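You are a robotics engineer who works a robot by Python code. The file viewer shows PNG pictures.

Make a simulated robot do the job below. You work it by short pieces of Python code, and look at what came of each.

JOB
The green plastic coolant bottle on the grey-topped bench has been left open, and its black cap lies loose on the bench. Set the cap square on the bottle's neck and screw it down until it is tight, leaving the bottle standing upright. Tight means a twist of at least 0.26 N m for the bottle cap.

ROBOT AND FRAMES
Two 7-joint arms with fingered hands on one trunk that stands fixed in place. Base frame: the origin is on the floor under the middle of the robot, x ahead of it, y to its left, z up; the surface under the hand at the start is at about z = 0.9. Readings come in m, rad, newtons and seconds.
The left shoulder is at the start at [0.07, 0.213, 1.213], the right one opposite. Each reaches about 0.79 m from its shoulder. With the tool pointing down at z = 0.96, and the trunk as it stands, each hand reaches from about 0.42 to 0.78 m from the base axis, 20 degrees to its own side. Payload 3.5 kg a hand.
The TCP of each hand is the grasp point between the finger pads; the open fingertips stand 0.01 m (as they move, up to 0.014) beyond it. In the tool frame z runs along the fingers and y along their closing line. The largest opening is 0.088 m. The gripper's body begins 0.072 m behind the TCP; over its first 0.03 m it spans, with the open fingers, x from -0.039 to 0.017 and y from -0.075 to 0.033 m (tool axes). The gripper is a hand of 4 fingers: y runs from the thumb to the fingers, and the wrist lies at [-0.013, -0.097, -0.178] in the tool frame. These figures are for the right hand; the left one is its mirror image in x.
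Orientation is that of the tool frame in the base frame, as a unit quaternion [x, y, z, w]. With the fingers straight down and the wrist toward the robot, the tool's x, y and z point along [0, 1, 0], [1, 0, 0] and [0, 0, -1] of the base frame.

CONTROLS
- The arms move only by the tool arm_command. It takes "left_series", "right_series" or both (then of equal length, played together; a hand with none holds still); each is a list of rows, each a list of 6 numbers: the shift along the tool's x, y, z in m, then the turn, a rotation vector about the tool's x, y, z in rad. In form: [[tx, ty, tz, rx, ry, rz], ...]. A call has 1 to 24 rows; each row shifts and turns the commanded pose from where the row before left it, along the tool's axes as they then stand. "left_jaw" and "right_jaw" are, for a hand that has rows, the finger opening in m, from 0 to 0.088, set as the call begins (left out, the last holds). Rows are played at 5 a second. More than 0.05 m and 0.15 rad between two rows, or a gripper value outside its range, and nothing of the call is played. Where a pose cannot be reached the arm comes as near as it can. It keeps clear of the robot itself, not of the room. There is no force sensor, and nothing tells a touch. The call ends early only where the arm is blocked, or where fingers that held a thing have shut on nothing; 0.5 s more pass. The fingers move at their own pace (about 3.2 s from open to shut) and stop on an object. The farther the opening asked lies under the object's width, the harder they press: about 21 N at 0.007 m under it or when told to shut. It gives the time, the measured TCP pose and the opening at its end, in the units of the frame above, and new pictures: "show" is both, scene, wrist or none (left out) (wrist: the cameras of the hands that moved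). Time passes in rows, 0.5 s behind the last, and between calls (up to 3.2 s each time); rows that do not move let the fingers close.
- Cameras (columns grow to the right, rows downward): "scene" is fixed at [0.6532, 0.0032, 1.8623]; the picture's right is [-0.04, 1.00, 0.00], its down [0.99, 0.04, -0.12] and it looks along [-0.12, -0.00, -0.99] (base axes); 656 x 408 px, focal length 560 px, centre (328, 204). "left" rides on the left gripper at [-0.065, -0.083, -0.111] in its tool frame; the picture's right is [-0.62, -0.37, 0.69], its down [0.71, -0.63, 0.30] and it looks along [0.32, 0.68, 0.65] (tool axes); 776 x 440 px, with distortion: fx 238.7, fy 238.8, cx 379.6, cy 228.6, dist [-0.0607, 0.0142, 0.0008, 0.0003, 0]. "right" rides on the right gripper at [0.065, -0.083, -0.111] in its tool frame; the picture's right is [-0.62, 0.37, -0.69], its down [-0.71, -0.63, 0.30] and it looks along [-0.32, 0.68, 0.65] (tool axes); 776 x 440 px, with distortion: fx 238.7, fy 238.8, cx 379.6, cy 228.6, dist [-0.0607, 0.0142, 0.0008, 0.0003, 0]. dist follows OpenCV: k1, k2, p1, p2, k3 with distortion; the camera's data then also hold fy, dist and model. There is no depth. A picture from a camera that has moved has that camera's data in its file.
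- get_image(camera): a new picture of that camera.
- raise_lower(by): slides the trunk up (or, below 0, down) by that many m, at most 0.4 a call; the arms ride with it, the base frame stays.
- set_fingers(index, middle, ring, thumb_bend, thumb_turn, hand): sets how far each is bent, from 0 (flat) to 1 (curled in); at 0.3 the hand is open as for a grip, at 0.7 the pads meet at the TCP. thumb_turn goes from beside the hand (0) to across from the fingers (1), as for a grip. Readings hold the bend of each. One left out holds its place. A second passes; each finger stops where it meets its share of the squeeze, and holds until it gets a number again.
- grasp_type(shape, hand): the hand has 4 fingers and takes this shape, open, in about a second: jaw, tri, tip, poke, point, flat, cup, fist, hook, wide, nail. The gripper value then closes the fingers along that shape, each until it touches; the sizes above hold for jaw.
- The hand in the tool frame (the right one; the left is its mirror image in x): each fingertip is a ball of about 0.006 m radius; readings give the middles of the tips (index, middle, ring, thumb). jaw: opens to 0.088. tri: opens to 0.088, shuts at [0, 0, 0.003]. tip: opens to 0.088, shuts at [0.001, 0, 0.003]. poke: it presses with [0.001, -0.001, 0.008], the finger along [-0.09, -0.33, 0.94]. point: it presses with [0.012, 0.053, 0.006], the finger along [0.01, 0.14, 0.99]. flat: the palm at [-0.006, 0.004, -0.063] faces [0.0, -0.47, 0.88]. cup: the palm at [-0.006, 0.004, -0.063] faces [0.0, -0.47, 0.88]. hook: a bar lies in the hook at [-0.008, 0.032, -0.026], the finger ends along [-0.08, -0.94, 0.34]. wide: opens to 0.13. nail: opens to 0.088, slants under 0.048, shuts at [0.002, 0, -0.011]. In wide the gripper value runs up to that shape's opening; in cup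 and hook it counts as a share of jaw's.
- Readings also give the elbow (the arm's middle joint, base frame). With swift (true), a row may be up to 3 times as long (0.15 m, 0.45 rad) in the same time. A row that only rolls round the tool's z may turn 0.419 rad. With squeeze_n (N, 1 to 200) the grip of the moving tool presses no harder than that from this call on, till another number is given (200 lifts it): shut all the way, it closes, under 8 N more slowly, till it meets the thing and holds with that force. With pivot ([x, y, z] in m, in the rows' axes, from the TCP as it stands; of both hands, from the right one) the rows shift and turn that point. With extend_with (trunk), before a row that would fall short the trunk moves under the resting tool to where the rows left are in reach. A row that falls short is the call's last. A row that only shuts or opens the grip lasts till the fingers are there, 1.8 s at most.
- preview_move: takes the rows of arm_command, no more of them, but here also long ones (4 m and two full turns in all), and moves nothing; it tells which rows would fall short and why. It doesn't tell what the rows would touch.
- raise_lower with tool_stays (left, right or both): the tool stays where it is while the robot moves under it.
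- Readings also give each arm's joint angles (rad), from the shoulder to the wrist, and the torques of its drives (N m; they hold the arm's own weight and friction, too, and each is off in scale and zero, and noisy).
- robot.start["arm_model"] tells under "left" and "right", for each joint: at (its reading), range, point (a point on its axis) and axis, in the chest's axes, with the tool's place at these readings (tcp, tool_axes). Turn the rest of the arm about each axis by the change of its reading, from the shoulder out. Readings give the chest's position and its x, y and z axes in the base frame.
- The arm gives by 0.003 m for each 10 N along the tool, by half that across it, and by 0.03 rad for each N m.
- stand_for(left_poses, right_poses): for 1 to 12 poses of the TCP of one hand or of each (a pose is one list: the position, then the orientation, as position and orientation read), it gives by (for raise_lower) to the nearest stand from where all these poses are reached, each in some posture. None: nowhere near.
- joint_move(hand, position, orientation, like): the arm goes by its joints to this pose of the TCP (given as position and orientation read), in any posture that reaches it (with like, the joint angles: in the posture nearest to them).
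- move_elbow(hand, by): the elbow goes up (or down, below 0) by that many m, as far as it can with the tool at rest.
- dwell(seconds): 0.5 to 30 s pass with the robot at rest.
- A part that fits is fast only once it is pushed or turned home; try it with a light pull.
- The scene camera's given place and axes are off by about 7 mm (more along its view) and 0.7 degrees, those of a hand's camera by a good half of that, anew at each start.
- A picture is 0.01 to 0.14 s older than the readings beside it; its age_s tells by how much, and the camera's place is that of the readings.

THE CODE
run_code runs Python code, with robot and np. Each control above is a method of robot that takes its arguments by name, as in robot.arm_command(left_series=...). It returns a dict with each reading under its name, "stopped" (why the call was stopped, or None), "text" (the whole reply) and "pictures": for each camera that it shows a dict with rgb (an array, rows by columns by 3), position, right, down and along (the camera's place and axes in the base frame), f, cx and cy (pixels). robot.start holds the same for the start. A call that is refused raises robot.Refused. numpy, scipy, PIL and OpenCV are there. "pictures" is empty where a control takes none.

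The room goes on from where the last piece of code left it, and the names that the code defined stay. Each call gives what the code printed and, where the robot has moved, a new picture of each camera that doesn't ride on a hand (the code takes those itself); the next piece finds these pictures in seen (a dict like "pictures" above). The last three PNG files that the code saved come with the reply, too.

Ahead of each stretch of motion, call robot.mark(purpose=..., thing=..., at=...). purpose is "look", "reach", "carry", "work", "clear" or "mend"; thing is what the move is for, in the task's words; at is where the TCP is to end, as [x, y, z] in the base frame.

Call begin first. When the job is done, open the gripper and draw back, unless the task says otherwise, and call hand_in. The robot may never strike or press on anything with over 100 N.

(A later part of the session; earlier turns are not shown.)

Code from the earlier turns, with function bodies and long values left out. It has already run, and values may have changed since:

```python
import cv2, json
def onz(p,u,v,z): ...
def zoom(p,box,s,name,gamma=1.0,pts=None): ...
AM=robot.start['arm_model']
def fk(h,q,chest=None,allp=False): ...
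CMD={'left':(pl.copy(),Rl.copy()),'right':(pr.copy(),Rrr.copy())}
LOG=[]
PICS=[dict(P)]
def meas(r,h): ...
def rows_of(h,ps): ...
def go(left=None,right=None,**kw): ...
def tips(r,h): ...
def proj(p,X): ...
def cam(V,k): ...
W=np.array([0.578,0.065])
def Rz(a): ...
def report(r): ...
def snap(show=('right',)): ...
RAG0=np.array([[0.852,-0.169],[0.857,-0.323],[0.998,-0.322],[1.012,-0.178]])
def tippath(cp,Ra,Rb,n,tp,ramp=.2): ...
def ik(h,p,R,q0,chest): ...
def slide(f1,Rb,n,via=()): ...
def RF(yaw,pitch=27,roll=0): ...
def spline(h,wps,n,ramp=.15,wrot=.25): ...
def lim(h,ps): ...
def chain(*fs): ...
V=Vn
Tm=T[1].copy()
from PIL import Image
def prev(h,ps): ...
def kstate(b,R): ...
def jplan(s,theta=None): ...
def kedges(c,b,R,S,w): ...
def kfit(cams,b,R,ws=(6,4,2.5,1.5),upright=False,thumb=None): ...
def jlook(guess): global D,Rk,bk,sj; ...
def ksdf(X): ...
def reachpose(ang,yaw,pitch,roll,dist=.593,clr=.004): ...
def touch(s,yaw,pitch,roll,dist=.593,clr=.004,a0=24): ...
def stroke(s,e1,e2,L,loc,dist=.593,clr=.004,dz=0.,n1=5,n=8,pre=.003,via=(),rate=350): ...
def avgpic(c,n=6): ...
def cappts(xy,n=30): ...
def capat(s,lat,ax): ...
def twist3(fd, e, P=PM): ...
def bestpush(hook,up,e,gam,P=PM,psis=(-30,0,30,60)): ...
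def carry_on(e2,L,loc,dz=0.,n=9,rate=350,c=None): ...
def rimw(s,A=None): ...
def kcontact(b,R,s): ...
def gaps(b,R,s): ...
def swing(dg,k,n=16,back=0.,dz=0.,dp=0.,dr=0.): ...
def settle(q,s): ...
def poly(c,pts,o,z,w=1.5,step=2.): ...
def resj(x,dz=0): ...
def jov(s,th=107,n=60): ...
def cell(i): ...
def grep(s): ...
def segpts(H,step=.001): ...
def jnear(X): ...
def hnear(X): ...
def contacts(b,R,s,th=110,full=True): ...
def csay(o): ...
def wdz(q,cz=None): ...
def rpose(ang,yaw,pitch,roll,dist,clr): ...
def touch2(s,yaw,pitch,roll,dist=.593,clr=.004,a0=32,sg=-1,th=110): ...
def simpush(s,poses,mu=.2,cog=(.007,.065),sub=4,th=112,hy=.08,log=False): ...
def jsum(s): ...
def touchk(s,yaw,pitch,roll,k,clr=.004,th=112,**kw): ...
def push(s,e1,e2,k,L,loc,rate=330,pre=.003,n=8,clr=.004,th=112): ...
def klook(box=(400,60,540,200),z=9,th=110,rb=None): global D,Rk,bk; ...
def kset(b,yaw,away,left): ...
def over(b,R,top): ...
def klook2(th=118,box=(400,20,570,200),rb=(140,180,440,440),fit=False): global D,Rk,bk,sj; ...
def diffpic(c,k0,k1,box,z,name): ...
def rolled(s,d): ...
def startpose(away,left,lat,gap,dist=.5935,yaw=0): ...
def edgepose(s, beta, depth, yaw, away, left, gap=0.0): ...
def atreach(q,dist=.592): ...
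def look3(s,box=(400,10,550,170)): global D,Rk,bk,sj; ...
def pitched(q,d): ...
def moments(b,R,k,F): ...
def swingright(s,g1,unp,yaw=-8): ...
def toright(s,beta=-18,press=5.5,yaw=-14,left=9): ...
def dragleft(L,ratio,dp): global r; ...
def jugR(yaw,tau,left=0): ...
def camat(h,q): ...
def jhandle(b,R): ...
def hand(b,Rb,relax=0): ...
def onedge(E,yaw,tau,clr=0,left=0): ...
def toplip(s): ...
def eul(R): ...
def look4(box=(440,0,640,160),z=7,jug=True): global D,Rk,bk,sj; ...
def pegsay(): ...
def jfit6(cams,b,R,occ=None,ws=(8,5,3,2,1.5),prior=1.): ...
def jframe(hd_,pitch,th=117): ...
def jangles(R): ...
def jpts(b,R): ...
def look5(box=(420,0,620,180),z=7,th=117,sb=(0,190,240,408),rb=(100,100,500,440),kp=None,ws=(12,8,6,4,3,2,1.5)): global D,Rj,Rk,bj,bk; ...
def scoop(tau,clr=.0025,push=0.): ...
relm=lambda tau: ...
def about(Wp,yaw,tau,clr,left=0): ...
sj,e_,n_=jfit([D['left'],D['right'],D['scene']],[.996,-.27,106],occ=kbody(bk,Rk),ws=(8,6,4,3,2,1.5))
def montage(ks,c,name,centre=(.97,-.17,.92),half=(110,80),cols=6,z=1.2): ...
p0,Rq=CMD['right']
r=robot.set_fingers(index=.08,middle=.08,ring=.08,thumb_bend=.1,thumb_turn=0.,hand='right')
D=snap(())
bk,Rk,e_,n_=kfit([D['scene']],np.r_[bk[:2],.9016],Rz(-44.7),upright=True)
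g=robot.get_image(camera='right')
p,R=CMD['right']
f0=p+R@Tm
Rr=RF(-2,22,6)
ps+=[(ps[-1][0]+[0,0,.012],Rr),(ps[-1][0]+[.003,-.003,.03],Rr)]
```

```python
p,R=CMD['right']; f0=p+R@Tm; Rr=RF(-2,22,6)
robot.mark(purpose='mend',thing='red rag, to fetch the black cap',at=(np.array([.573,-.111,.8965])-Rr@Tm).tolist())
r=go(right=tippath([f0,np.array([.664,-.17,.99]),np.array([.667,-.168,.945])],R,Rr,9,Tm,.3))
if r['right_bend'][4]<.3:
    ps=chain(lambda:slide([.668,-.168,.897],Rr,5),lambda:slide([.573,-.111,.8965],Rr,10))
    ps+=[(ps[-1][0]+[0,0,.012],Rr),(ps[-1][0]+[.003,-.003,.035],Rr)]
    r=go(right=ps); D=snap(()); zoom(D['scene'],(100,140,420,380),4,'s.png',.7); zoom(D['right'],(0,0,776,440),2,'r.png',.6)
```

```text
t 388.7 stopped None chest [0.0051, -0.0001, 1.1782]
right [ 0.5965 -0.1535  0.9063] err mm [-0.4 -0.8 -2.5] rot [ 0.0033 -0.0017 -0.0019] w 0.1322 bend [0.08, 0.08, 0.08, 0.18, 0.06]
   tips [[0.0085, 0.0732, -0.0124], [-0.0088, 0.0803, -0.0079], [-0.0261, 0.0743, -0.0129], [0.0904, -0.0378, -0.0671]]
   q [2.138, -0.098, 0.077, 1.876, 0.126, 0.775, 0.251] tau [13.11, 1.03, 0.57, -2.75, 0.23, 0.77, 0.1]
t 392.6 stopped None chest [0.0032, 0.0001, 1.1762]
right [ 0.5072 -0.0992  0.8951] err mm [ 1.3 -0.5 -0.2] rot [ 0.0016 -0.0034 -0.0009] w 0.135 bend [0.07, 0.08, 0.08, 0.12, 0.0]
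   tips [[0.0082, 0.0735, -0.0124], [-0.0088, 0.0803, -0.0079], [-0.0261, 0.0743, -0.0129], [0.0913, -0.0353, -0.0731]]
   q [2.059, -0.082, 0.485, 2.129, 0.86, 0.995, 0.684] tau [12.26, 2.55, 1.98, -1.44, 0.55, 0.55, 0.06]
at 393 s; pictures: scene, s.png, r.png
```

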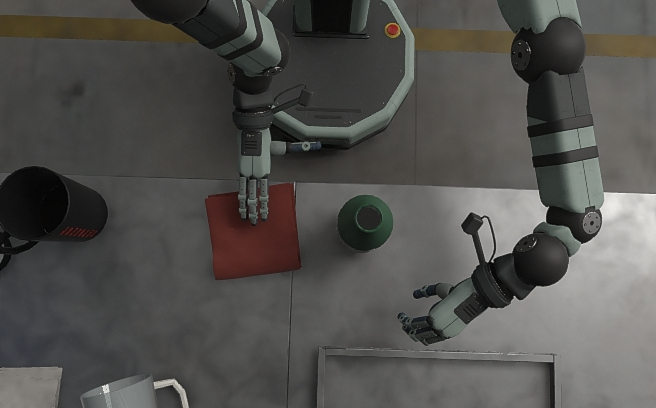

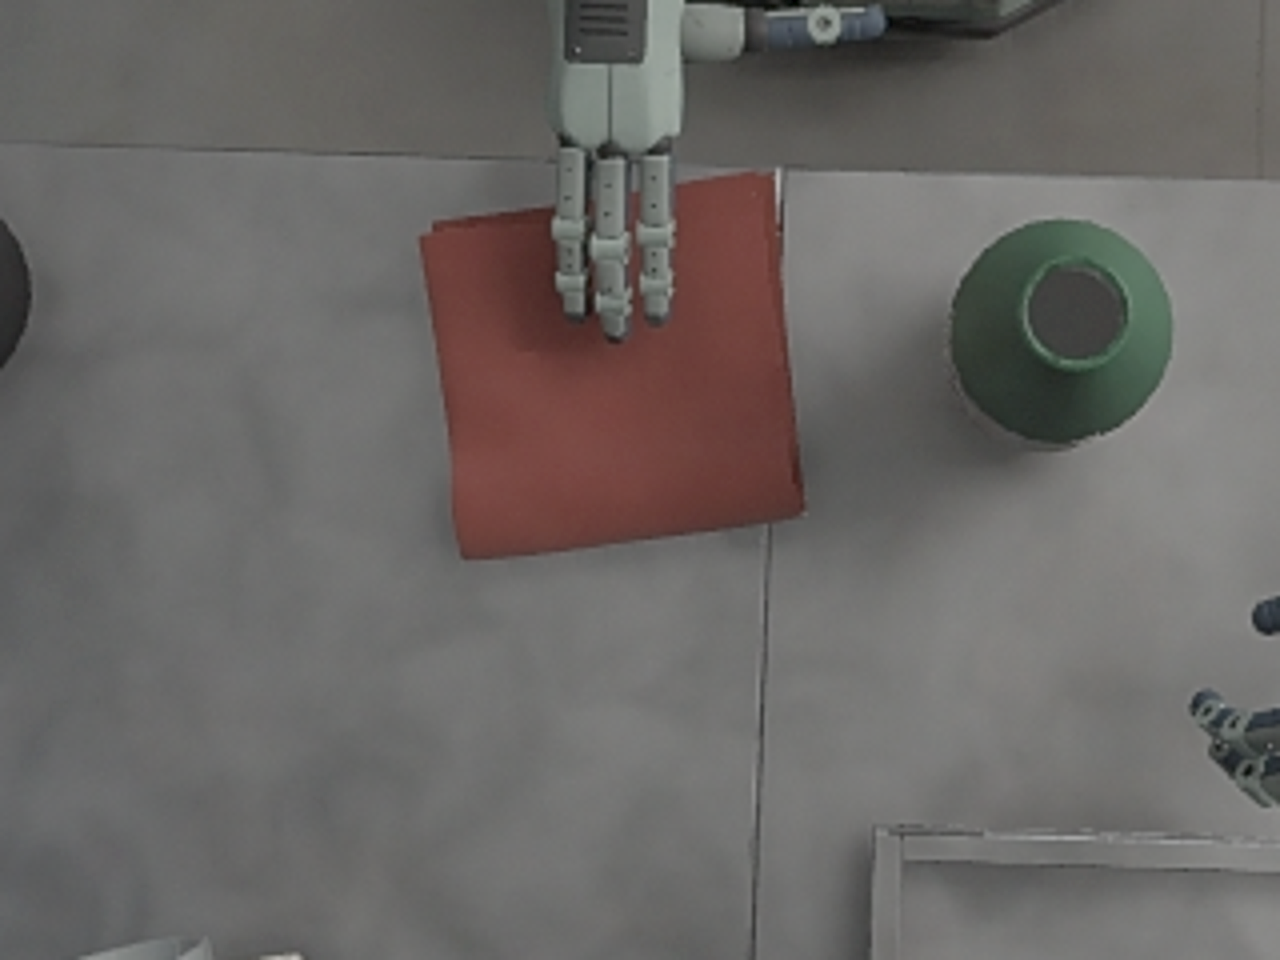

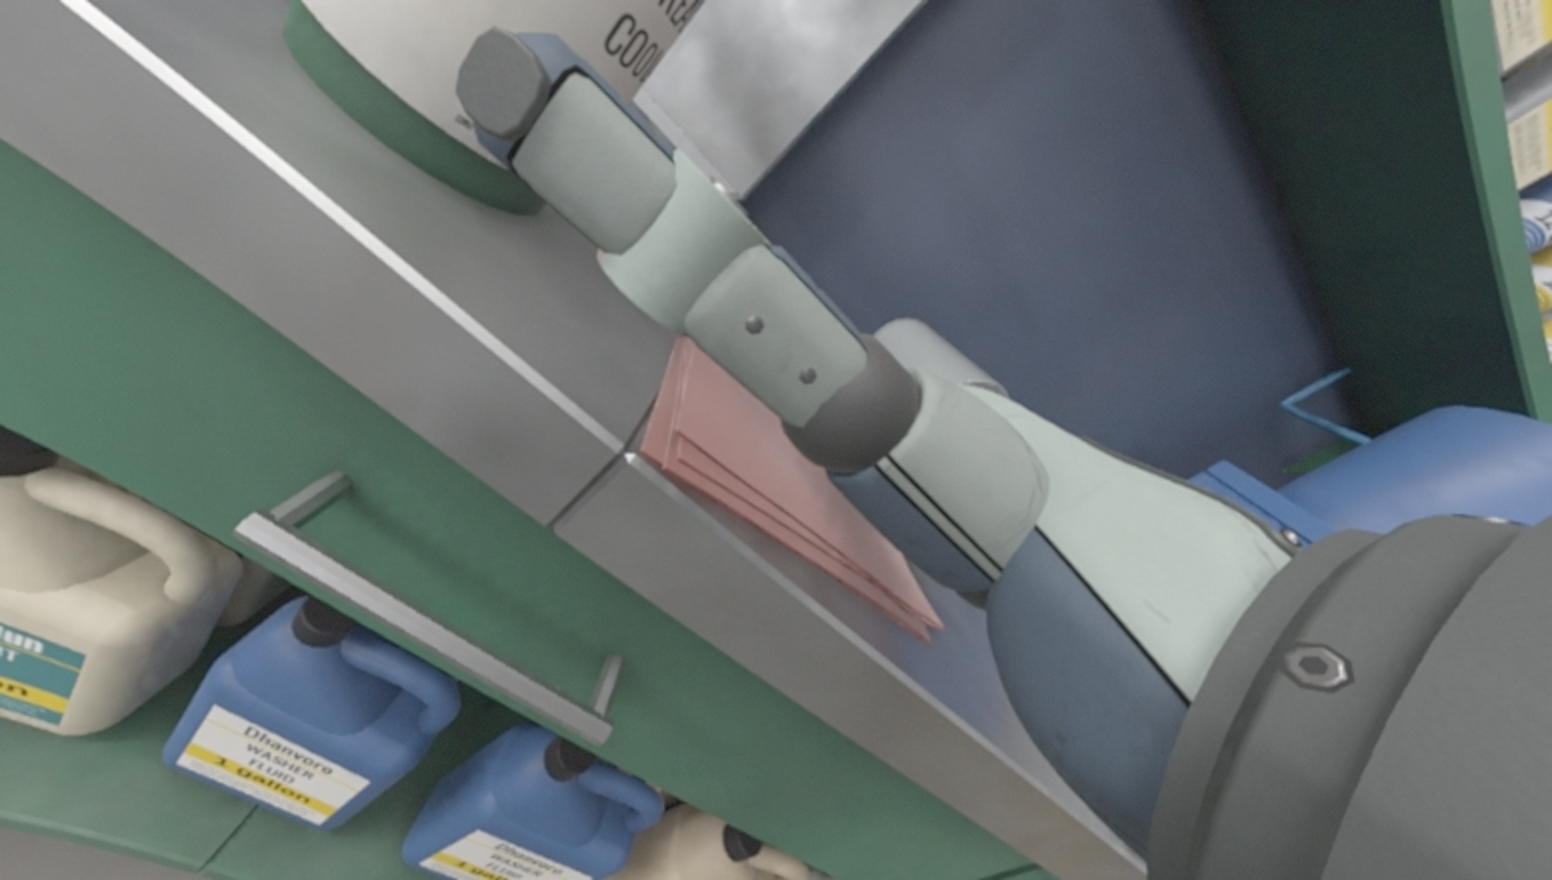

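```python
def ortho(c,cx,cy,z=.906,half=.13,n=520,gam=.6):
    g=np.linspace(-half,half,n); X,Y=np.meshgrid(g,g,indexing='ij'); u=proj(c,np.c_[cx+X.ravel(),cy+Y.ravel(),np.full(n*n,z)]).astype(np.float32)-.5
    im=cv2.remap(c['rgb'],u[:,0].reshape(n,n),u[:,1].reshape(n,n),cv2.INTER_CUBIC); return (255*(im/255.)**gam).astype(np.uint8)
print(RAG0,len(PICS))
ims=[ortho(cam(V,(k,c)),x,y) for k,c,x,y in [(0,'scene',.93,-.248),(24,'left',.98,-.2),(27,'left',.98,-.2),(130,'scene',.683,-.175),(130,'right',.683,-.175),(len(PICS)-1,'scene',.588,-.118)]]
Image.fromarray(np.vstack([np.hstack(ims[:3]),np.hstack(ims[3:])])).save('o.png')
zoom(PICS[-2]['right'],(190,160,380,320),7,'r1.png',.6)
zoom(PICS[-3]['right'],(215,95,320,205),10,'r2.png',.6)
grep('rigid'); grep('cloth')
```

```text
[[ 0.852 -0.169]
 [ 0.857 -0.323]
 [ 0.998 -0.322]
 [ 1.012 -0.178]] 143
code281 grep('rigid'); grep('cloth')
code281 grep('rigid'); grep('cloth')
at 393 s; pictures: o.png, r1.png, r2.png
```

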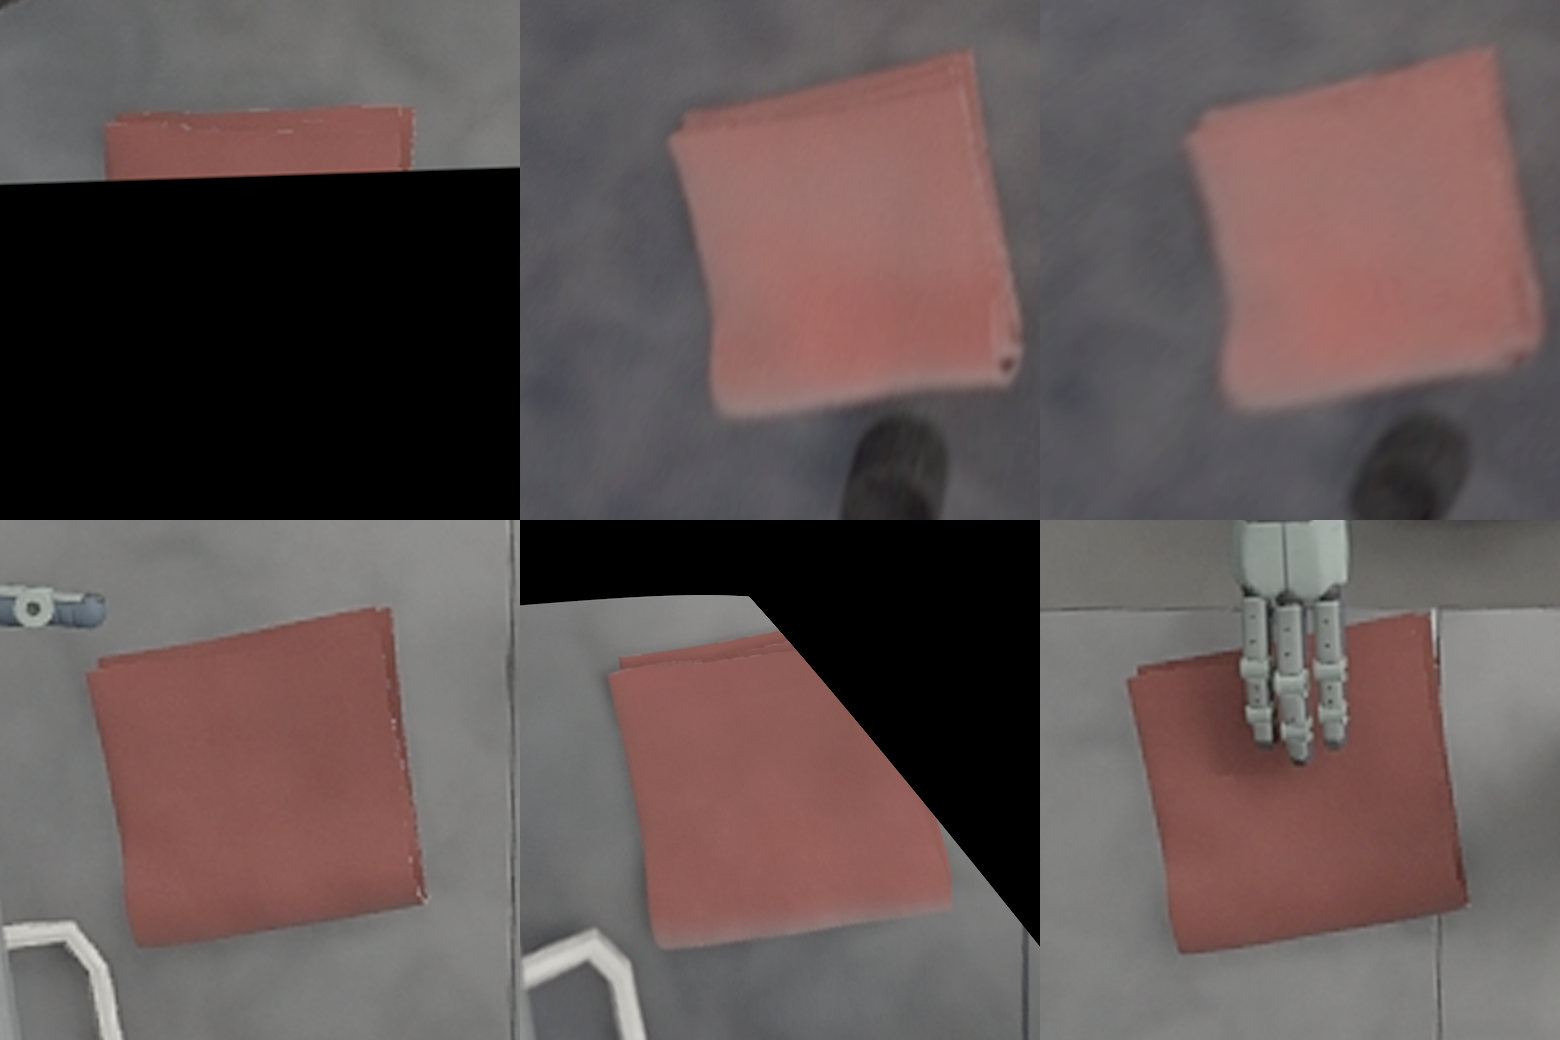

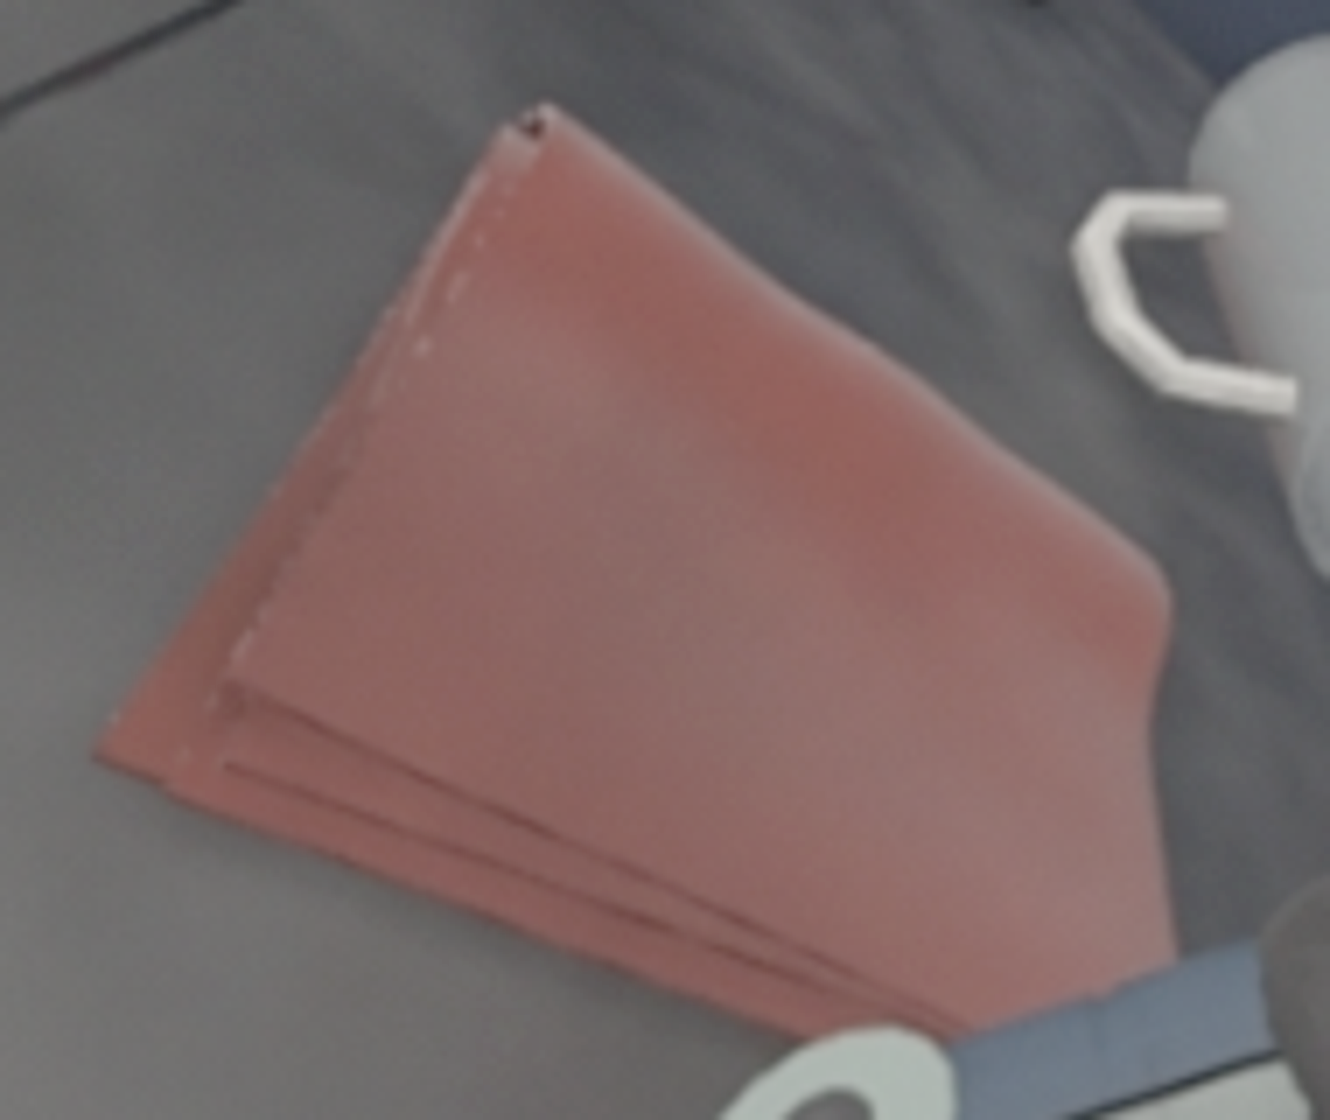

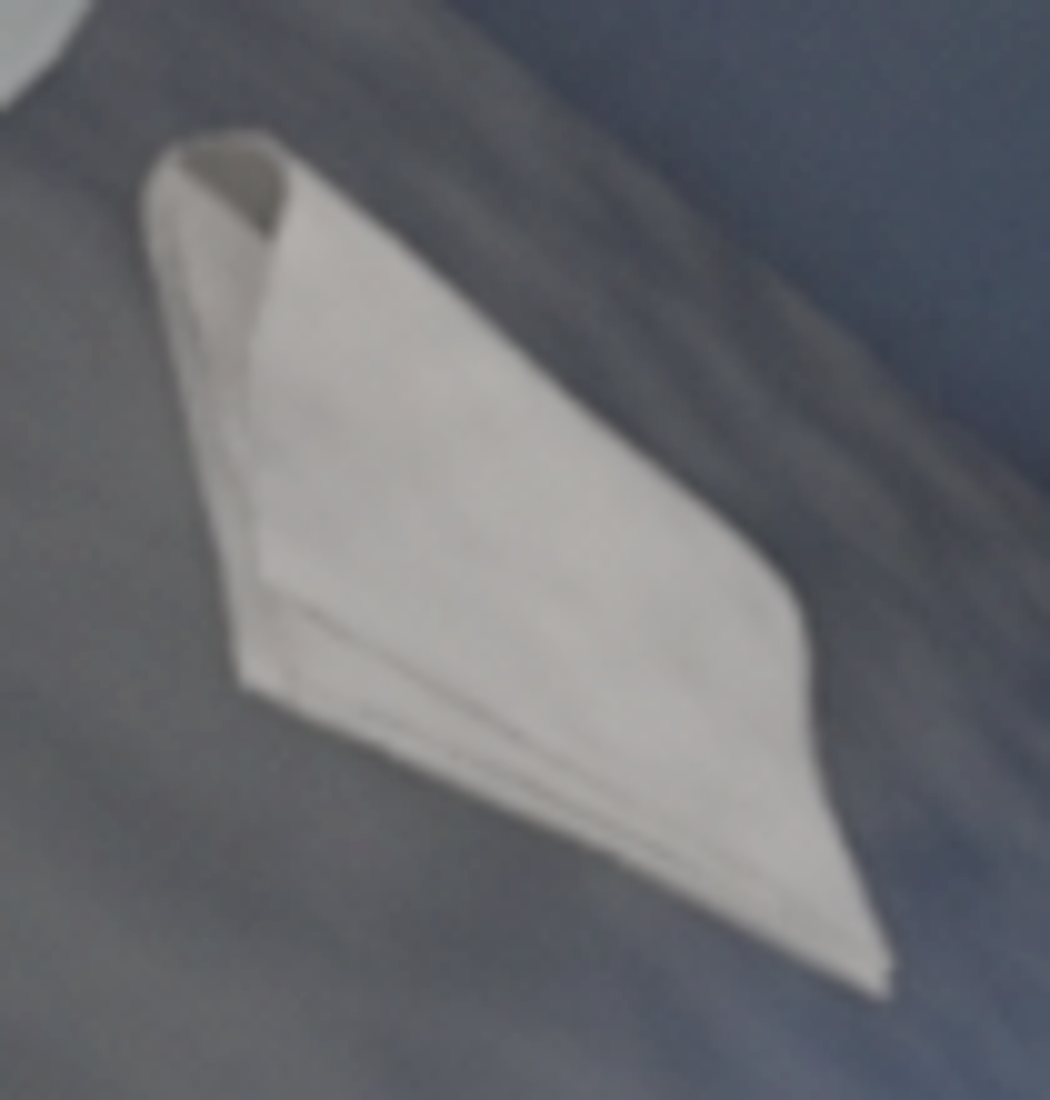

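```python
for i,l in enumerate(LOG):
    try:
        T_=tips(l,'right')
        if T_[:3,2].min()<.935 and l['right_bend'][4]<.2: print(i,l.get('time_s'),T_[:3].round(4).tolist(),l['right_bend'][:3],eul(meas(l,'right')[1]),l['right_joint angles'][3])
    except Exception as e: pass
```

```text
9 31.9 [[0.8765, -0.1911, 0.9244], [0.881, -0.2065, 0.9228], [0.8785, -0.2194, 0.9261]] [0.26, 0.25, 0.25] [ 1.1 26.9 -0. ] 0.349
10 32.6 [[0.8765, -0.191, 0.9202], [0.8811, -0.2064, 0.9187], [0.8785, -0.2192, 0.922]] [0.26, 0.25, 0.25] [ 1.1 27.  -0.1] 0.333
11 33.4 [[0.8765, -0.1917, 0.9169], [0.8811, -0.2071, 0.9154], [0.8785, -0.2199, 0.9187]] [0.26, 0.25, 0.25] [ 1.1 27.  -0.1] 0.307
12 34.6 [[0.8765, -0.1905, 0.9141], [0.8817, -0.2055, 0.9133], [0.8785, -0.2188, 0.9158]] [0.25, 0.25, 0.25] [ 1.1 27.1 -0. ] 0.379
13 34.9 [[0.8771, -0.1906, 0.9121], [0.881, -0.2059, 0.9116], [0.8778, -0.2192, 0.9141]] [0.25, 0.24, 0.25] [ 1.  27.2 -0.2] 0.354
14 35.3 [[0.8771, -0.1901, 0.911], [0.8802, -0.2056, 0.9107], [0.877, -0.2191, 0.9122]] [0.25, 0.24, 0.25] [ 1.  27.3 -0.1] 0.372
15 36.6 [[0.8355, -0.1786, 0.9102], [0.8404, -0.1941, 0.9106], [0.8368, -0.2091, 0.9118]] [0.24, 0.23, 0.25] [ 1.  27.5 -0.1] 0.97
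16 41.5 [[0.5417, -0.1302, 0.9106], [0.5474, -0.1449, 0.9097], [0.5427, -0.1592, 0.9119]] [0.24, 0.22, 0.25] [ 0.1 12.9 -0.1] 2.297
17 43.8 [[0.6327, -0.1766, 0.9277], [0.636, -0.1907, 0.926], [0.6343, -0.2051, 0.9294]] [0.25, 0.25, 0.25] [-0.  12.4 -0.1] 1.918
18 44.5 [[0.6332, -0.1762, 0.9213], [0.6366, -0.1903, 0.9196], [0.6348, -0.2047, 0.923]] [0.25, 0.25, 0.25] [-0.  12.2  0. ] 1.922
19 45.1 [[0.6355, -0.1766, 0.9178], [0.6389, -0.1907, 0.9161], [0.6371, -0.2051, 0.9195]] [0.25, 0.25, 0.25] [-0.  12.3 -0.1] 1.923
20 45.7 [[0.6331, -0.1765, 0.9129], [0.6364, -0.1906, 0.9112], [0.6346, -0.205, 0.9146]] [0.25, 0.25, 0.25] [-0.  12.2 -0.2] 1.927
21 46.2 [[0.6329, -0.1765, 0.9096], [0.6367, -0.1927, 0.9069], [0.6345, -0.205, 0.9113]] [0.25, 0.24, 0.25] [-0.  12.5  0. ] 1.93
22 50.2 [[0.8756, -0.1538, 0.9091], [0.8814, -0.1687, 0.9082], [0.8791, -0.1821, 0.9113]] [0.25, 0.24, 0.25] [ 4.9 27.4 -0.3] 0.271
23 52.1 [[0.7859, -0.1287, 0.9113], [0.7899, -0.145, 0.9104], [0.785, -0.1573, 0.9118]] [0.25, 0.23, 0.25] [-4.1 27.6  3.1] 1.265
24 53.3 [[0.7843, -0.1293, 0.9109], [0.7909, -0.1444, 0.9108], [0.7884, -0.1578, 0.9123]] [0.24, 0.23, 0.25] [ 7.7 27.8  2.9] 1.312
25 54.6 [[0.7781, -0.1493, 0.9089], [0.7834, -0.1638, 0.9081], [0.7813, -0.1781, 0.9105]] [0.25, 0.23, 0.25] [ 4.9 29.3  1.9] 1.384
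26 57.2 [[0.8831, -0.1497, 0.9091], [0.8892, -0.1647, 0.9104], [0.8856, -0.1785, 0.9109]] [0.25, 0.23, 0.25] [ 3.7 30.6  1.7] 0.225
28 61.0 [[0.8666, -0.1056, 0.9103], [0.8731, -0.121, 0.9086], [0.8704, -0.1344, 0.9109]] [0.25, 0.23, 0.25] [ 6.3 32.2  4. ] 0.62
29 61.8 [[0.8797, -0.1082, 0.9088], [0.887, -0.1236, 0.9094], [0.8835, -0.137, 0.9094]] [0.25, 0.23, 0.25] [ 6.3 32.2  4. ] 0.276
45 112.3 [[0.7258, -0.1829, 0.9152], [0.7369, -0.1978, 0.9138], [0.7332, -0.2151, 0.9158]] [0.07, 0.08, 0.08] [10.6 20.2  0. ] 1.634
47 117.5 [[0.7283, -0.1912, 0.9099], [0.7424, -0.2027, 0.9086], [0.7444, -0.2199, 0.9141]] [0.07, 0.08, 0.08] [26.8 16.2 -6.3] 1.459
48 118.8 [[0.7448, -0.18, 0.9114], [0.7589, -0.1915, 0.9101], [0.7609, -0.2086, 0.9156]] [0.07, 0.08, 0.08] [26.8 16.  -6.3] 1.374
49 120.8 [[0.7534, -0.1249, 0.9215], [0.7625, -0.1404, 0.9191], [0.7561, -0.1579, 0.9211]] [0.07, 0.07, 0.08] [ 2.2 14.3  1.5] 1.417
50 122.7 [[0.7269, -0.1341, 0.9213], [0.7365, -0.1471, 0.9183], [0.7311, -0.167, 0.9209]] [0.06, 0.07, 0.08] [ 4.8 14.6  1.4] 1.583
51 125.3 [[0.7117, -0.182, 0.9094], [0.7262, -0.1925, 0.9076], [0.7279, -0.2106, 0.9133]] [0.06, 0.08, 0.08] [27.1 16.  -5.9] 1.55
54 132.7 [[0.7152, -0.169, 0.9082], [0.7297, -0.1796, 0.9064], [0.7313, -0.1977, 0.9123]] [0.06, 0.08, 0.08] [26.8 16.1 -6.2] 1.543
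60 144.5 [[0.658, -0.1627, 0.9152], [0.6687, -0.1764, 0.9111], [0.6679, -0.1957, 0.9144]] [0.06, 0.08, 0.08] [13.9 15.   1.4] 1.89
61 146.9 [[0.6985, -0.1114, 0.9205], [0.7041, -0.1275, 0.9151], [0.6958, -0.1445, 0.9155]] [0.06, 0.08, 0.08] [-5.  15.   5.9] 1.689
62 149.8 [[0.724, -0.2076, 0.9081], [0.7377, -0.2189, 0.9063], [0.7404, -0.2365, 0.9117]] [0.06, 0.08, 0.08] [27.  16.  -6.1] 1.457
65 158.7 [[0.7141, -0.1925, 0.9085], [0.728, -0.2039, 0.907], [0.7305, -0.2214, 0.9121]] [0.06, 0.08, 0.08] [27.  16.2 -6. ] 1.527
69 166.1 [[0.8651, -0.1522, 0.9267], [0.8738, -0.1678, 0.925], [0.8687, -0.1854, 0.9268]] [0.06, 0.08, 0.08] [ 3.8 28.5  0.4] 0.775
71 169.7 [[0.8853, -0.1111, 0.9131], [0.8952, -0.1264, 0.9117], [0.8906, -0.1439, 0.9099]] [0.06, 0.07, 0.08] [ 6.8 28.5  6.1] 0.276
72 171.0 [[0.8613, -0.105, 0.9129], [0.8712, -0.1203, 0.9115], [0.8666, -0.1378, 0.9097]] [0.06, 0.08, 0.08] [ 6.8 28.5  6.1] 0.744
73 172.7 [[0.8851, -0.1107, 0.911], [0.8963, -0.1258, 0.9102], [0.8907, -0.1439, 0.9093]] [0.06, 0.06, 0.07] [ 6.7 28.2  5.8] 0.291
74 173.9 [[0.876, -0.1088, 0.907], [0.8877, -0.1245, 0.9088], [0.8818, -0.1425, 0.9088]] [0.06, 0.04, 0.04] [ 6.7 28.8  5.7] 0.578
75 176.1 [[0.8485, -0.1028, 0.9078], [0.8601, -0.1185, 0.9095], [0.8543, -0.1365, 0.9095]] [0.06, 0.04, 0.04] [ 6.7 29.   5.9] 0.894
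76 180.1 [[0.6268, -0.1604, 0.9095], [0.6364, -0.1776, 0.9094], [0.6292, -0.1934, 0.9088]] [0.04, 0.04, 0.03] [ 0.4 24.1  6.1] 2.131
135 330.5 [[0.8954, -0.1942, 0.9144], [0.9008, -0.2118, 0.9088], [0.8916, -0.2294, 0.9095]] [0.04, 0.07, 0.07] [-3.8 30.2  4.9] 0.211
136 335.1 [[0.8053, -0.325, 0.9098], [0.8073, -0.3454, 0.9062], [0.7949, -0.3578, 0.9047]] [0.08, 0.07, 0.1] [-15.9  16.2   4.9] 1.14
137 337.3 [[0.7535, -0.3322, 0.9083], [0.7559, -0.3507, 0.9052], [0.7428, -0.3653, 0.9053]] [0.08, 0.07, 0.09] [-16.   15.9   4.9] 1.456
138 341.4 [[0.7669, -0.3276, 0.911], [0.7683, -0.3466, 0.9072], [0.7573, -0.3603, 0.9076]] [0.08, 0.08, 0.09] [-15.7  16.3   5. ] 1.389
155 392.6 [[0.5707, -0.0975, 0.935], [0.5781, -0.1145, 0.9316], [0.57, -0.1316, 0.9321]] [0.07, 0.08, 0.08] [-2.  22.2  6.1] 2.129
at 393 s; pictures: none, as the robot has not moved
```

```python
a=zoom(PICS[13]['scene'],(160,180,275,295),7,None,.6);b=zoom(PICS[14]['scene'],(160,180,275,295),7,None,.6)
Image.fromarray(np.hstack([a,b])).save('a.png')
zoom(PICS[14]['right'],(250,140,470,330),6,'b.png',.6)
ims=[zoom(PICS[kk]['right'],(330,170,490,350),4,None,.6) for kk in (15,16,17)]
Image.fromarray(np.hstack(ims)).save('c.png')
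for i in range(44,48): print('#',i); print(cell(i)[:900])
```

```text
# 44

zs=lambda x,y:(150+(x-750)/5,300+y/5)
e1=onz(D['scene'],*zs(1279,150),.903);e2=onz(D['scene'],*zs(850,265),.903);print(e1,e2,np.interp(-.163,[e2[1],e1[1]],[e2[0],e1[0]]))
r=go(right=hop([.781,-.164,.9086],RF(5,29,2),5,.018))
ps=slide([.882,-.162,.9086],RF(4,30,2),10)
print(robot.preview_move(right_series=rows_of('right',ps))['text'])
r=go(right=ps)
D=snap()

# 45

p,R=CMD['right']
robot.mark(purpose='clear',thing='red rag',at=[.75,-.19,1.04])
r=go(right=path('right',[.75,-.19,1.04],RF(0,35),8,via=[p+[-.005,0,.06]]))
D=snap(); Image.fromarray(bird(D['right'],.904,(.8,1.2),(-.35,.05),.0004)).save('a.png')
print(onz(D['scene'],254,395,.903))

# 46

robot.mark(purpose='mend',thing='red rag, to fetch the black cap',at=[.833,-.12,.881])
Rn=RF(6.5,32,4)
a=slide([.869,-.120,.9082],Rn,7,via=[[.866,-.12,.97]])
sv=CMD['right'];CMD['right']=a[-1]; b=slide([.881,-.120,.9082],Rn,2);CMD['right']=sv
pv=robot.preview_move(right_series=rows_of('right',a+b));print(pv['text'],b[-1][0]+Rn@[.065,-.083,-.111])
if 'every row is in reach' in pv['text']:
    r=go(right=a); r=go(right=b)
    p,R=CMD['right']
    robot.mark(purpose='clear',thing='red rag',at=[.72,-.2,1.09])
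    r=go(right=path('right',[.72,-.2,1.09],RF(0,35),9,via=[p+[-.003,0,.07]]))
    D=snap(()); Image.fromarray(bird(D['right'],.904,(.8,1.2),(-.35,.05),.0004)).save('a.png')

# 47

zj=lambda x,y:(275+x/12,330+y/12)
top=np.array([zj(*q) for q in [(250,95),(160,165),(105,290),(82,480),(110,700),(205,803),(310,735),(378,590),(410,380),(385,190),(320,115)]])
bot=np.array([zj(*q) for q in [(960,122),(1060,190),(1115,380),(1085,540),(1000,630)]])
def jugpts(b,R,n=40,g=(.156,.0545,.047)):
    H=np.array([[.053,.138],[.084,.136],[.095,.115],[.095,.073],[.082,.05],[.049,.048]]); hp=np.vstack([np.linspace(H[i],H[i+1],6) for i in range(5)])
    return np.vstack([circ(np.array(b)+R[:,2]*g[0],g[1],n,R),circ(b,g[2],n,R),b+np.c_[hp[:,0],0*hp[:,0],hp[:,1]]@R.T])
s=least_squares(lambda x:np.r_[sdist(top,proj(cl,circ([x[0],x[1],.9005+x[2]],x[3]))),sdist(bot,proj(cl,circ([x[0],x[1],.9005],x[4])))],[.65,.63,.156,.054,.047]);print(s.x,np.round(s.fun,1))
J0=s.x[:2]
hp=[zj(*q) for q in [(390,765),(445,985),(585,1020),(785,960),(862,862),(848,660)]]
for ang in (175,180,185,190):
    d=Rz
at 393 s; pictures: a.png, b.png, c.png
```

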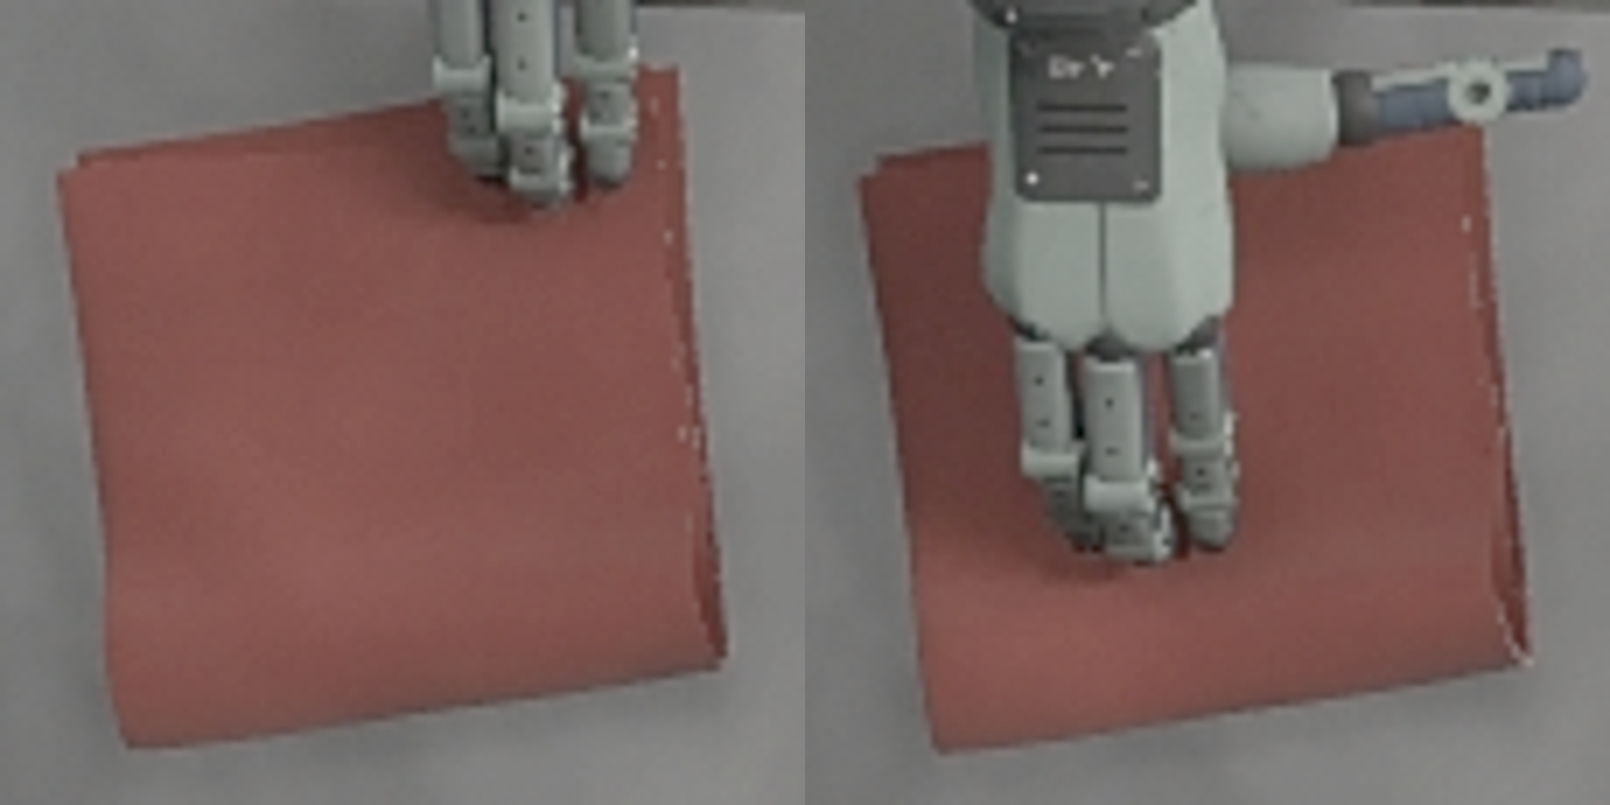

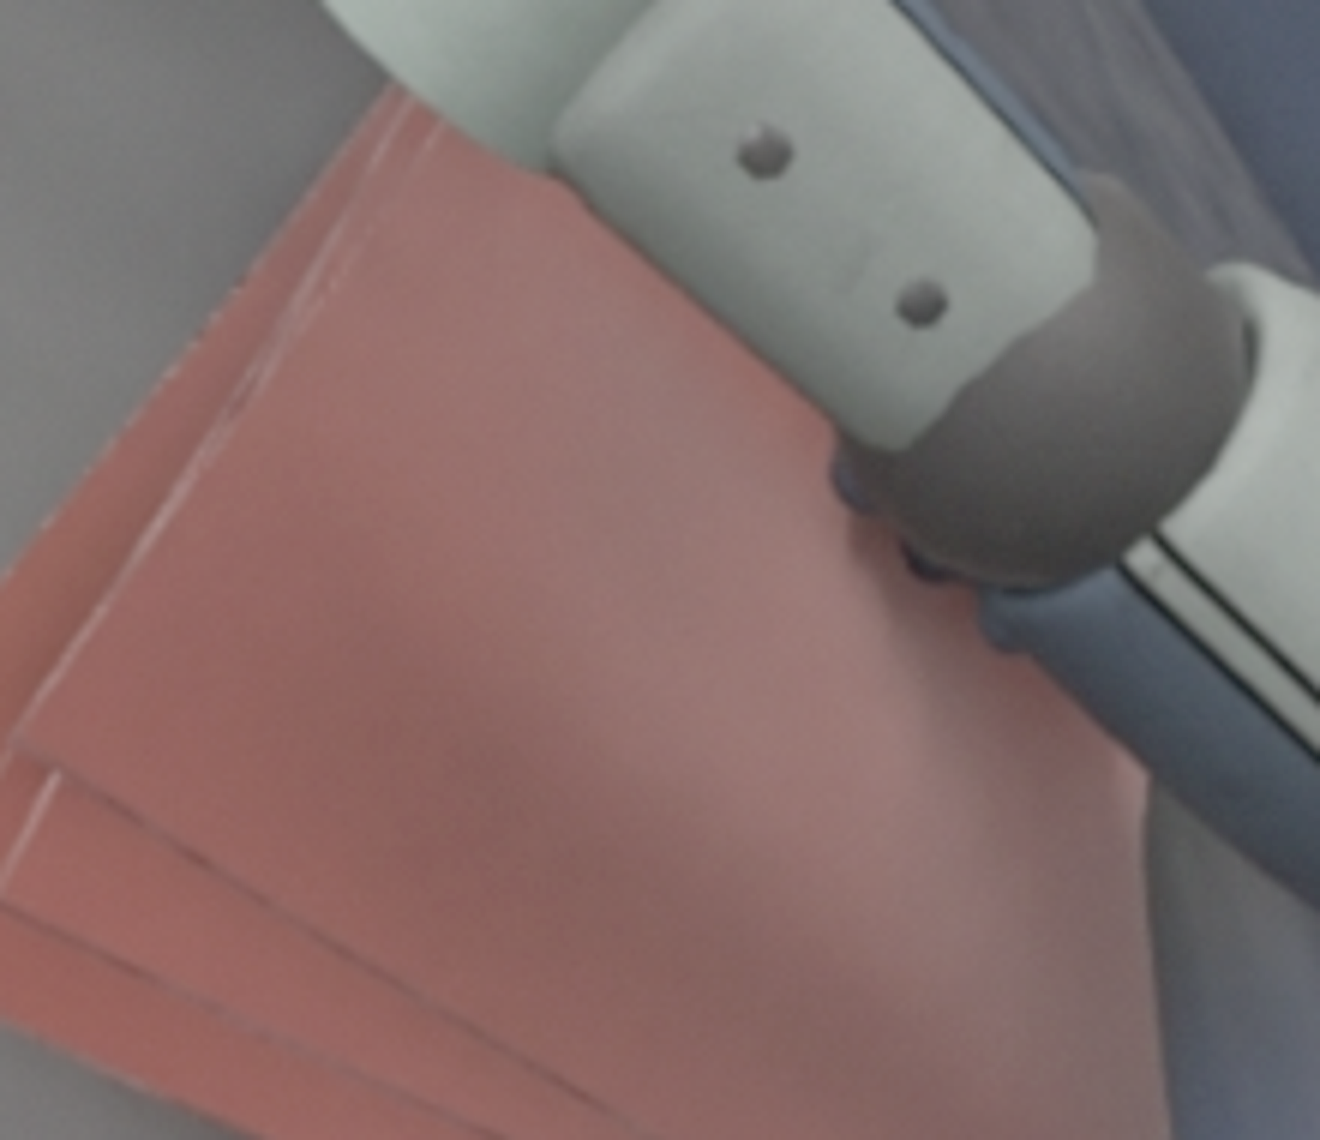

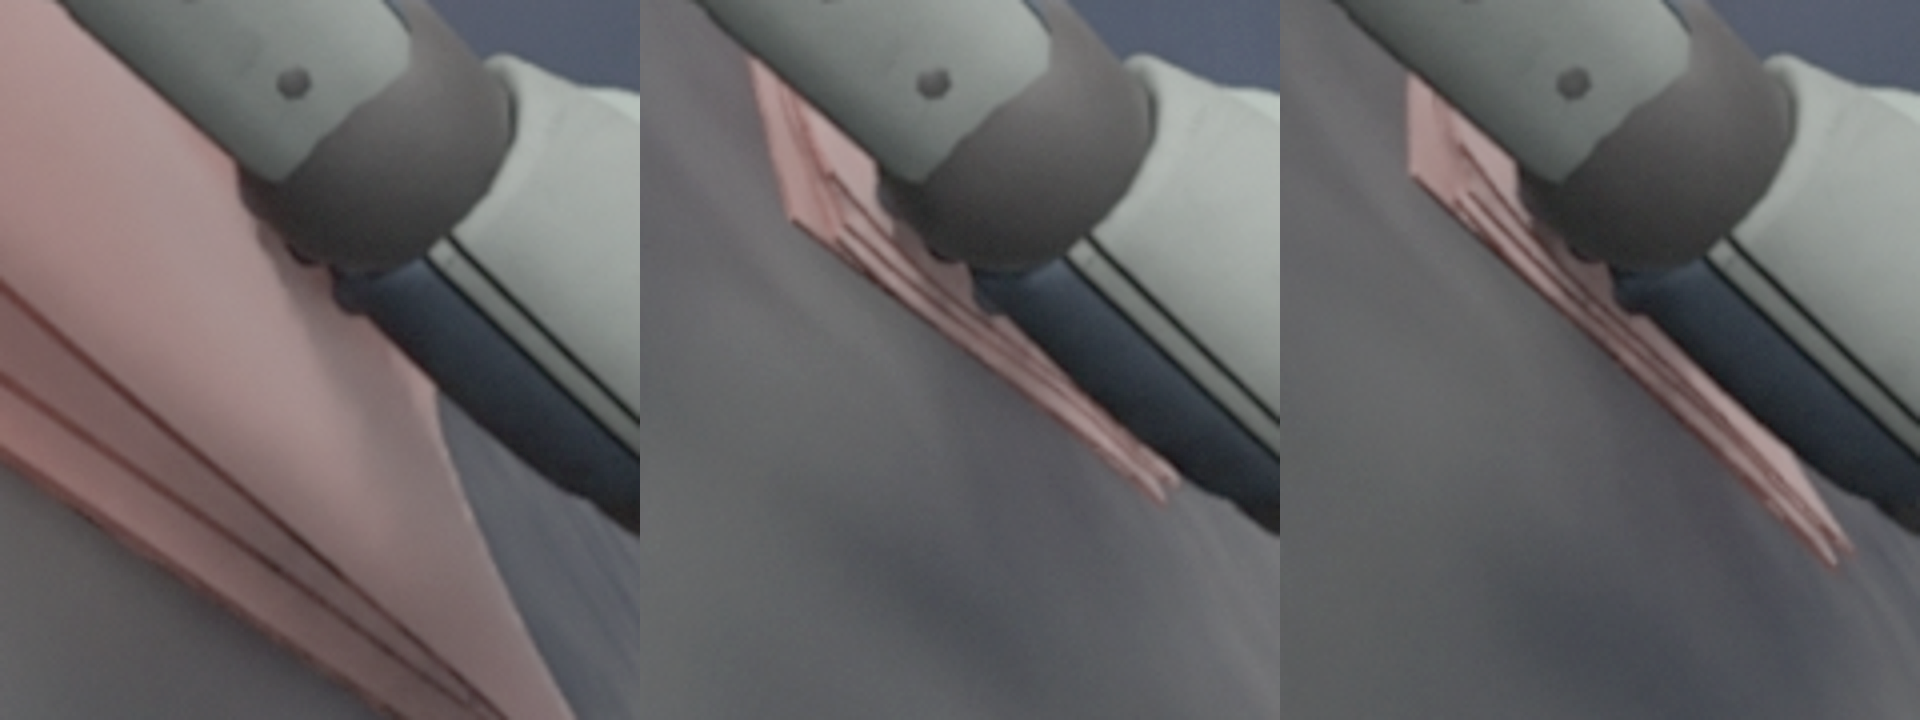

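```python
zs=lambda x,y:(100+x/4,140+y/4)
RC=np.array([onz(D['scene'],*zs(*q),z) for q,z in [((773,172),.903),((422,238),.906),((462,558),.912),((805,513),.908)]]); print(RC.round(4),LOG[-1]['left_bend'])
dg=(RC[2]-RC[0])[:2]; dgl=np.linalg.norm(dg); dg=np.r_[dg/dgl,0]; ya=np.degrees(np.arctan2(dg[1],dg[0])); print(dgl,ya)
def armpts(h,q_,p,R):
    pts=fk(h,q_,np.array(LOG[-1]['chest position']),True)[2]; m=np.array([1 if h=='right' else -1,1,1])
    return [(pts[4][0],.042),(pts[5][0],.042),(pts[6][0],.036),((pts[3][0]+3*pts[4][0])/4,.05),((pts[3][0]+pts[4][0])/2,.055),(p+R@(m*[.065,-.083,-.111]),.02),(p+R@(m*[-.011,-.005,-.075]),.032),(p+R@(m*[-.011,.02,-.05]),.028),(p+R@(m*[-.012,-.045,-.11]),.038)]
def gaps(h,ps,step=2):
    q_=np.array(LOG[-1][h+'_joint angles']); out=[]; zs_=np.linspace(.9,1.095,40); rr=np.interp(zs_,[.9,1.03,1.074,1.095],[.0425,.0425,.02,.02])
    for p,R in ps[::step]+ps[-1:]:
        q_,e=ik(h,p,R,q_,np.array(LOG[-1]['chest position'])); A_=armpts(h,q_,p,R)
        gb=min(np.hypot(np.hypot(x[0]-W[0],x[1]-W[1])-rr,x[2]-zs_).min()-r_ for x,r_ in A_)
        gk=min(ksdf(((x-bk)@Rk)[None]).min()-r_ for x,r_ in A_)
        gt=min(np.hypot(max(0,.501-x[0]),max(0,x[2]-.9005))-r_ for x,r_ in A_)
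        out.append((gb,gk,gt,-e))
    return 'bottle %.3f black %.3f table %.3f ikerr %.3f'%tuple(np.min(out,0)),q_
Rp=RF(ya,2); GP=(np.r_[(RC[2]-dg*.033)[:2],.9115]-Rp[:,0]*.004,Rp)
pl_=spline('left',[(np.array([.70,.09,1.08]),RF(-36,14,-12)),(np.array([.675,-.07,1.085]),RF(-36,8,0)),(GP[0]+[0,.004,.085],RF(ya,3)),(GP[0]+[0,0,.03],Rp)],22,ramp=.2)
print(GP[0],lim('left',pl_),prev('left',pl_),gaps('left',pl_+[GP]))
bj,Rj=jplan(sj,117); T_,B_,E_=jpts(bj,Rj); uh=Rz(sj[2]-90)[:,0]; FL=np.r_[(B_+uh*.024)[:2],.9052]; print(B_,FL)
p,R=CMD['right']; f0=p+R@Tm; Rr=RF(-12,17,4)
ps=tippath([f0,np.array([.66,-.25,.96]),FL-uh*.07+[0,0,.03],FL+[0,0,.022]],R,Rr,15,Tm,.3); ps+=[(ps[-1][0]-[0,0,d],Rr) for d in (.005,.011,.016,.02,.022,.022,.022)]
print(lim('right',ps),prev('right',ps),gaps('right',ps))
```

```text
[[ 0.5036 -0.0535  0.903 ]
 [ 0.5383 -0.2036  0.906 ]
 [ 0.6744 -0.1772  0.912 ]
 [ 0.6505 -0.0335  0.908 ]] [0.56, 0.56, 0.57, 0.57, 1.0]
0.21087054377376538 -35.925243259962734
[ 0.6453 -0.1611  0.9115] (np.float64(0.028), np.float64(0.068)) left hand would fall short: row 17, 18, 19, 20 (row 17: the arm would meet the robot's body; short by 0.009 m and 0.0 rad; no clear posture reaches the last pose from here; it does with the tool turned by [-0.157, -0.209, 0.0] rad about the base axes; with extend_with the robot looks for a place from which the rows are in reach)
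 ('bottle 0.063 black 0.185 table 0.034 ikerr -0.062', array([ 1.61, -0.4 ,  0.87,  0.49,  0.51, -0.27, -0.88]))
[ 0.8414 -0.3145  0.9018] [ 0.8645 -0.3078  0.9052]
(np.float64(0.034), np.float64(0.018)) right hand would fall short: row 14, 15, 17 (row 14: the arm is stretched; short by 0.003 m and 0.0 rad; the last pose is in reach with the trunk moved by -0.05 m; with extend_with the robot looks for a place from which the rows are in reach)
 ('bottle 0.126 black 0.045 table -0.001 ikerr -0.061', array([ 1.39,  0.09, -0.13,  0.2 ,  0.  , -0.21,  0.27]))
at 393 s; pictures: scene
```

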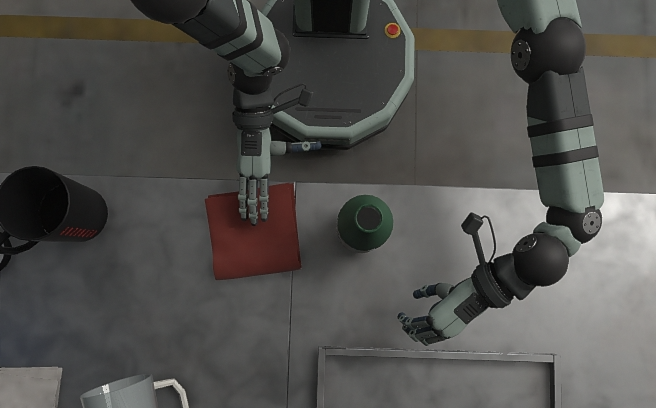

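```python
def prev2(L_,R_):
    t=robot.preview_move(left_series=rows_of('left',L_),right_series=rows_of('right',R_))['text']; return t[:700]
p,R=CMD['right']; f0=p+R@Tm; Rw=RF(-8,17,50)
ps=tippath([f0,np.array([.62,-.28,.99]),np.array([.795,-.335,.975])],R,Rw,14,Tm,.3); ps+=[ps[-1]]*8
print(lim('right',ps),gaps('right',ps),[x.round(3) for x,_ in armpts('right',gaps('right',ps)[1],*ps[-1])]); print(prev2(pl_,ps))
print([x.round(3) for x,_ in armpts('left',gaps('left',pl_+[GP])[1],*GP)]); print(AM['left']['range'])
```

```text
(np.float64(0.033), np.float64(0.079)) ('bottle 0.127 black -0.056 table 0.020 ikerr -0.000', array([ 1.78,  0.52,  0.12,  0.93, -0.64,  0.03,  0.31])) [array([ 0.503, -0.417,  1.076]), array([ 0.564, -0.392,  1.047]), array([ 0.612, -0.374,  1.026]), array([ 0.459, -0.402,  1.107]), array([ 0.416, -0.387,  1.139]), array([ 0.613, -0.301,  1.064]), array([ 0.691, -0.352,  0.999]), array([ 0.724, -0.344,  0.988]), array([ 0.641, -0.362,  1.012])]
left hand would fall short: row 17, 18, 19, 20 (row 17: the arm would meet the robot's body; short by 0.009 m and 0.0 rad; no clear posture reaches the last pose from here; it does with the tool turned by [-0.157, -0.209, 0.0] rad about the base axes; with extend_with the robot looks for a place from which the rows are in reach)
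left fingertips at the last pose, as now bent (base frame): [[0.658, -0.18, 0.939], [0.666, -0.169, 0.938], [0.674, -0.157, 0.943], [0.626, -0.151, 0.938]]
right fingertips at the last pose, as now bent (base frame): [[0.791, -0.325, 0.99], [0.797, -0.335, 0.975], [0.789, -0.347, 0.964], [0.675, -0.275, 1.069]]
[array([ 0.505, -0.059,  1.124]), array([ 0.558, -0.081,  1.08 ]), array([ 0.587, -0.103,  1.039]), array([ 0.462, -0.025,  1.135]), array([0.419, 0.009, 1.146]), array([ 0.537, -0.163,  1.02 ]), array([ 0.646, -0.148,  0.986]), array([ 0.667, -0.163,  0.962]), array([ 0.613, -0.123,  1.02 ])]
[[-1.15192, 2.96706], [-0.40143, 2.56563], [-2.56563, 2.56563], [0.03491, 2.51327], [-1.46608, 1.46608], [-2.00713, 2.00713], [-3.00197, 3.00197]]
at 393 s; pictures: scene
```

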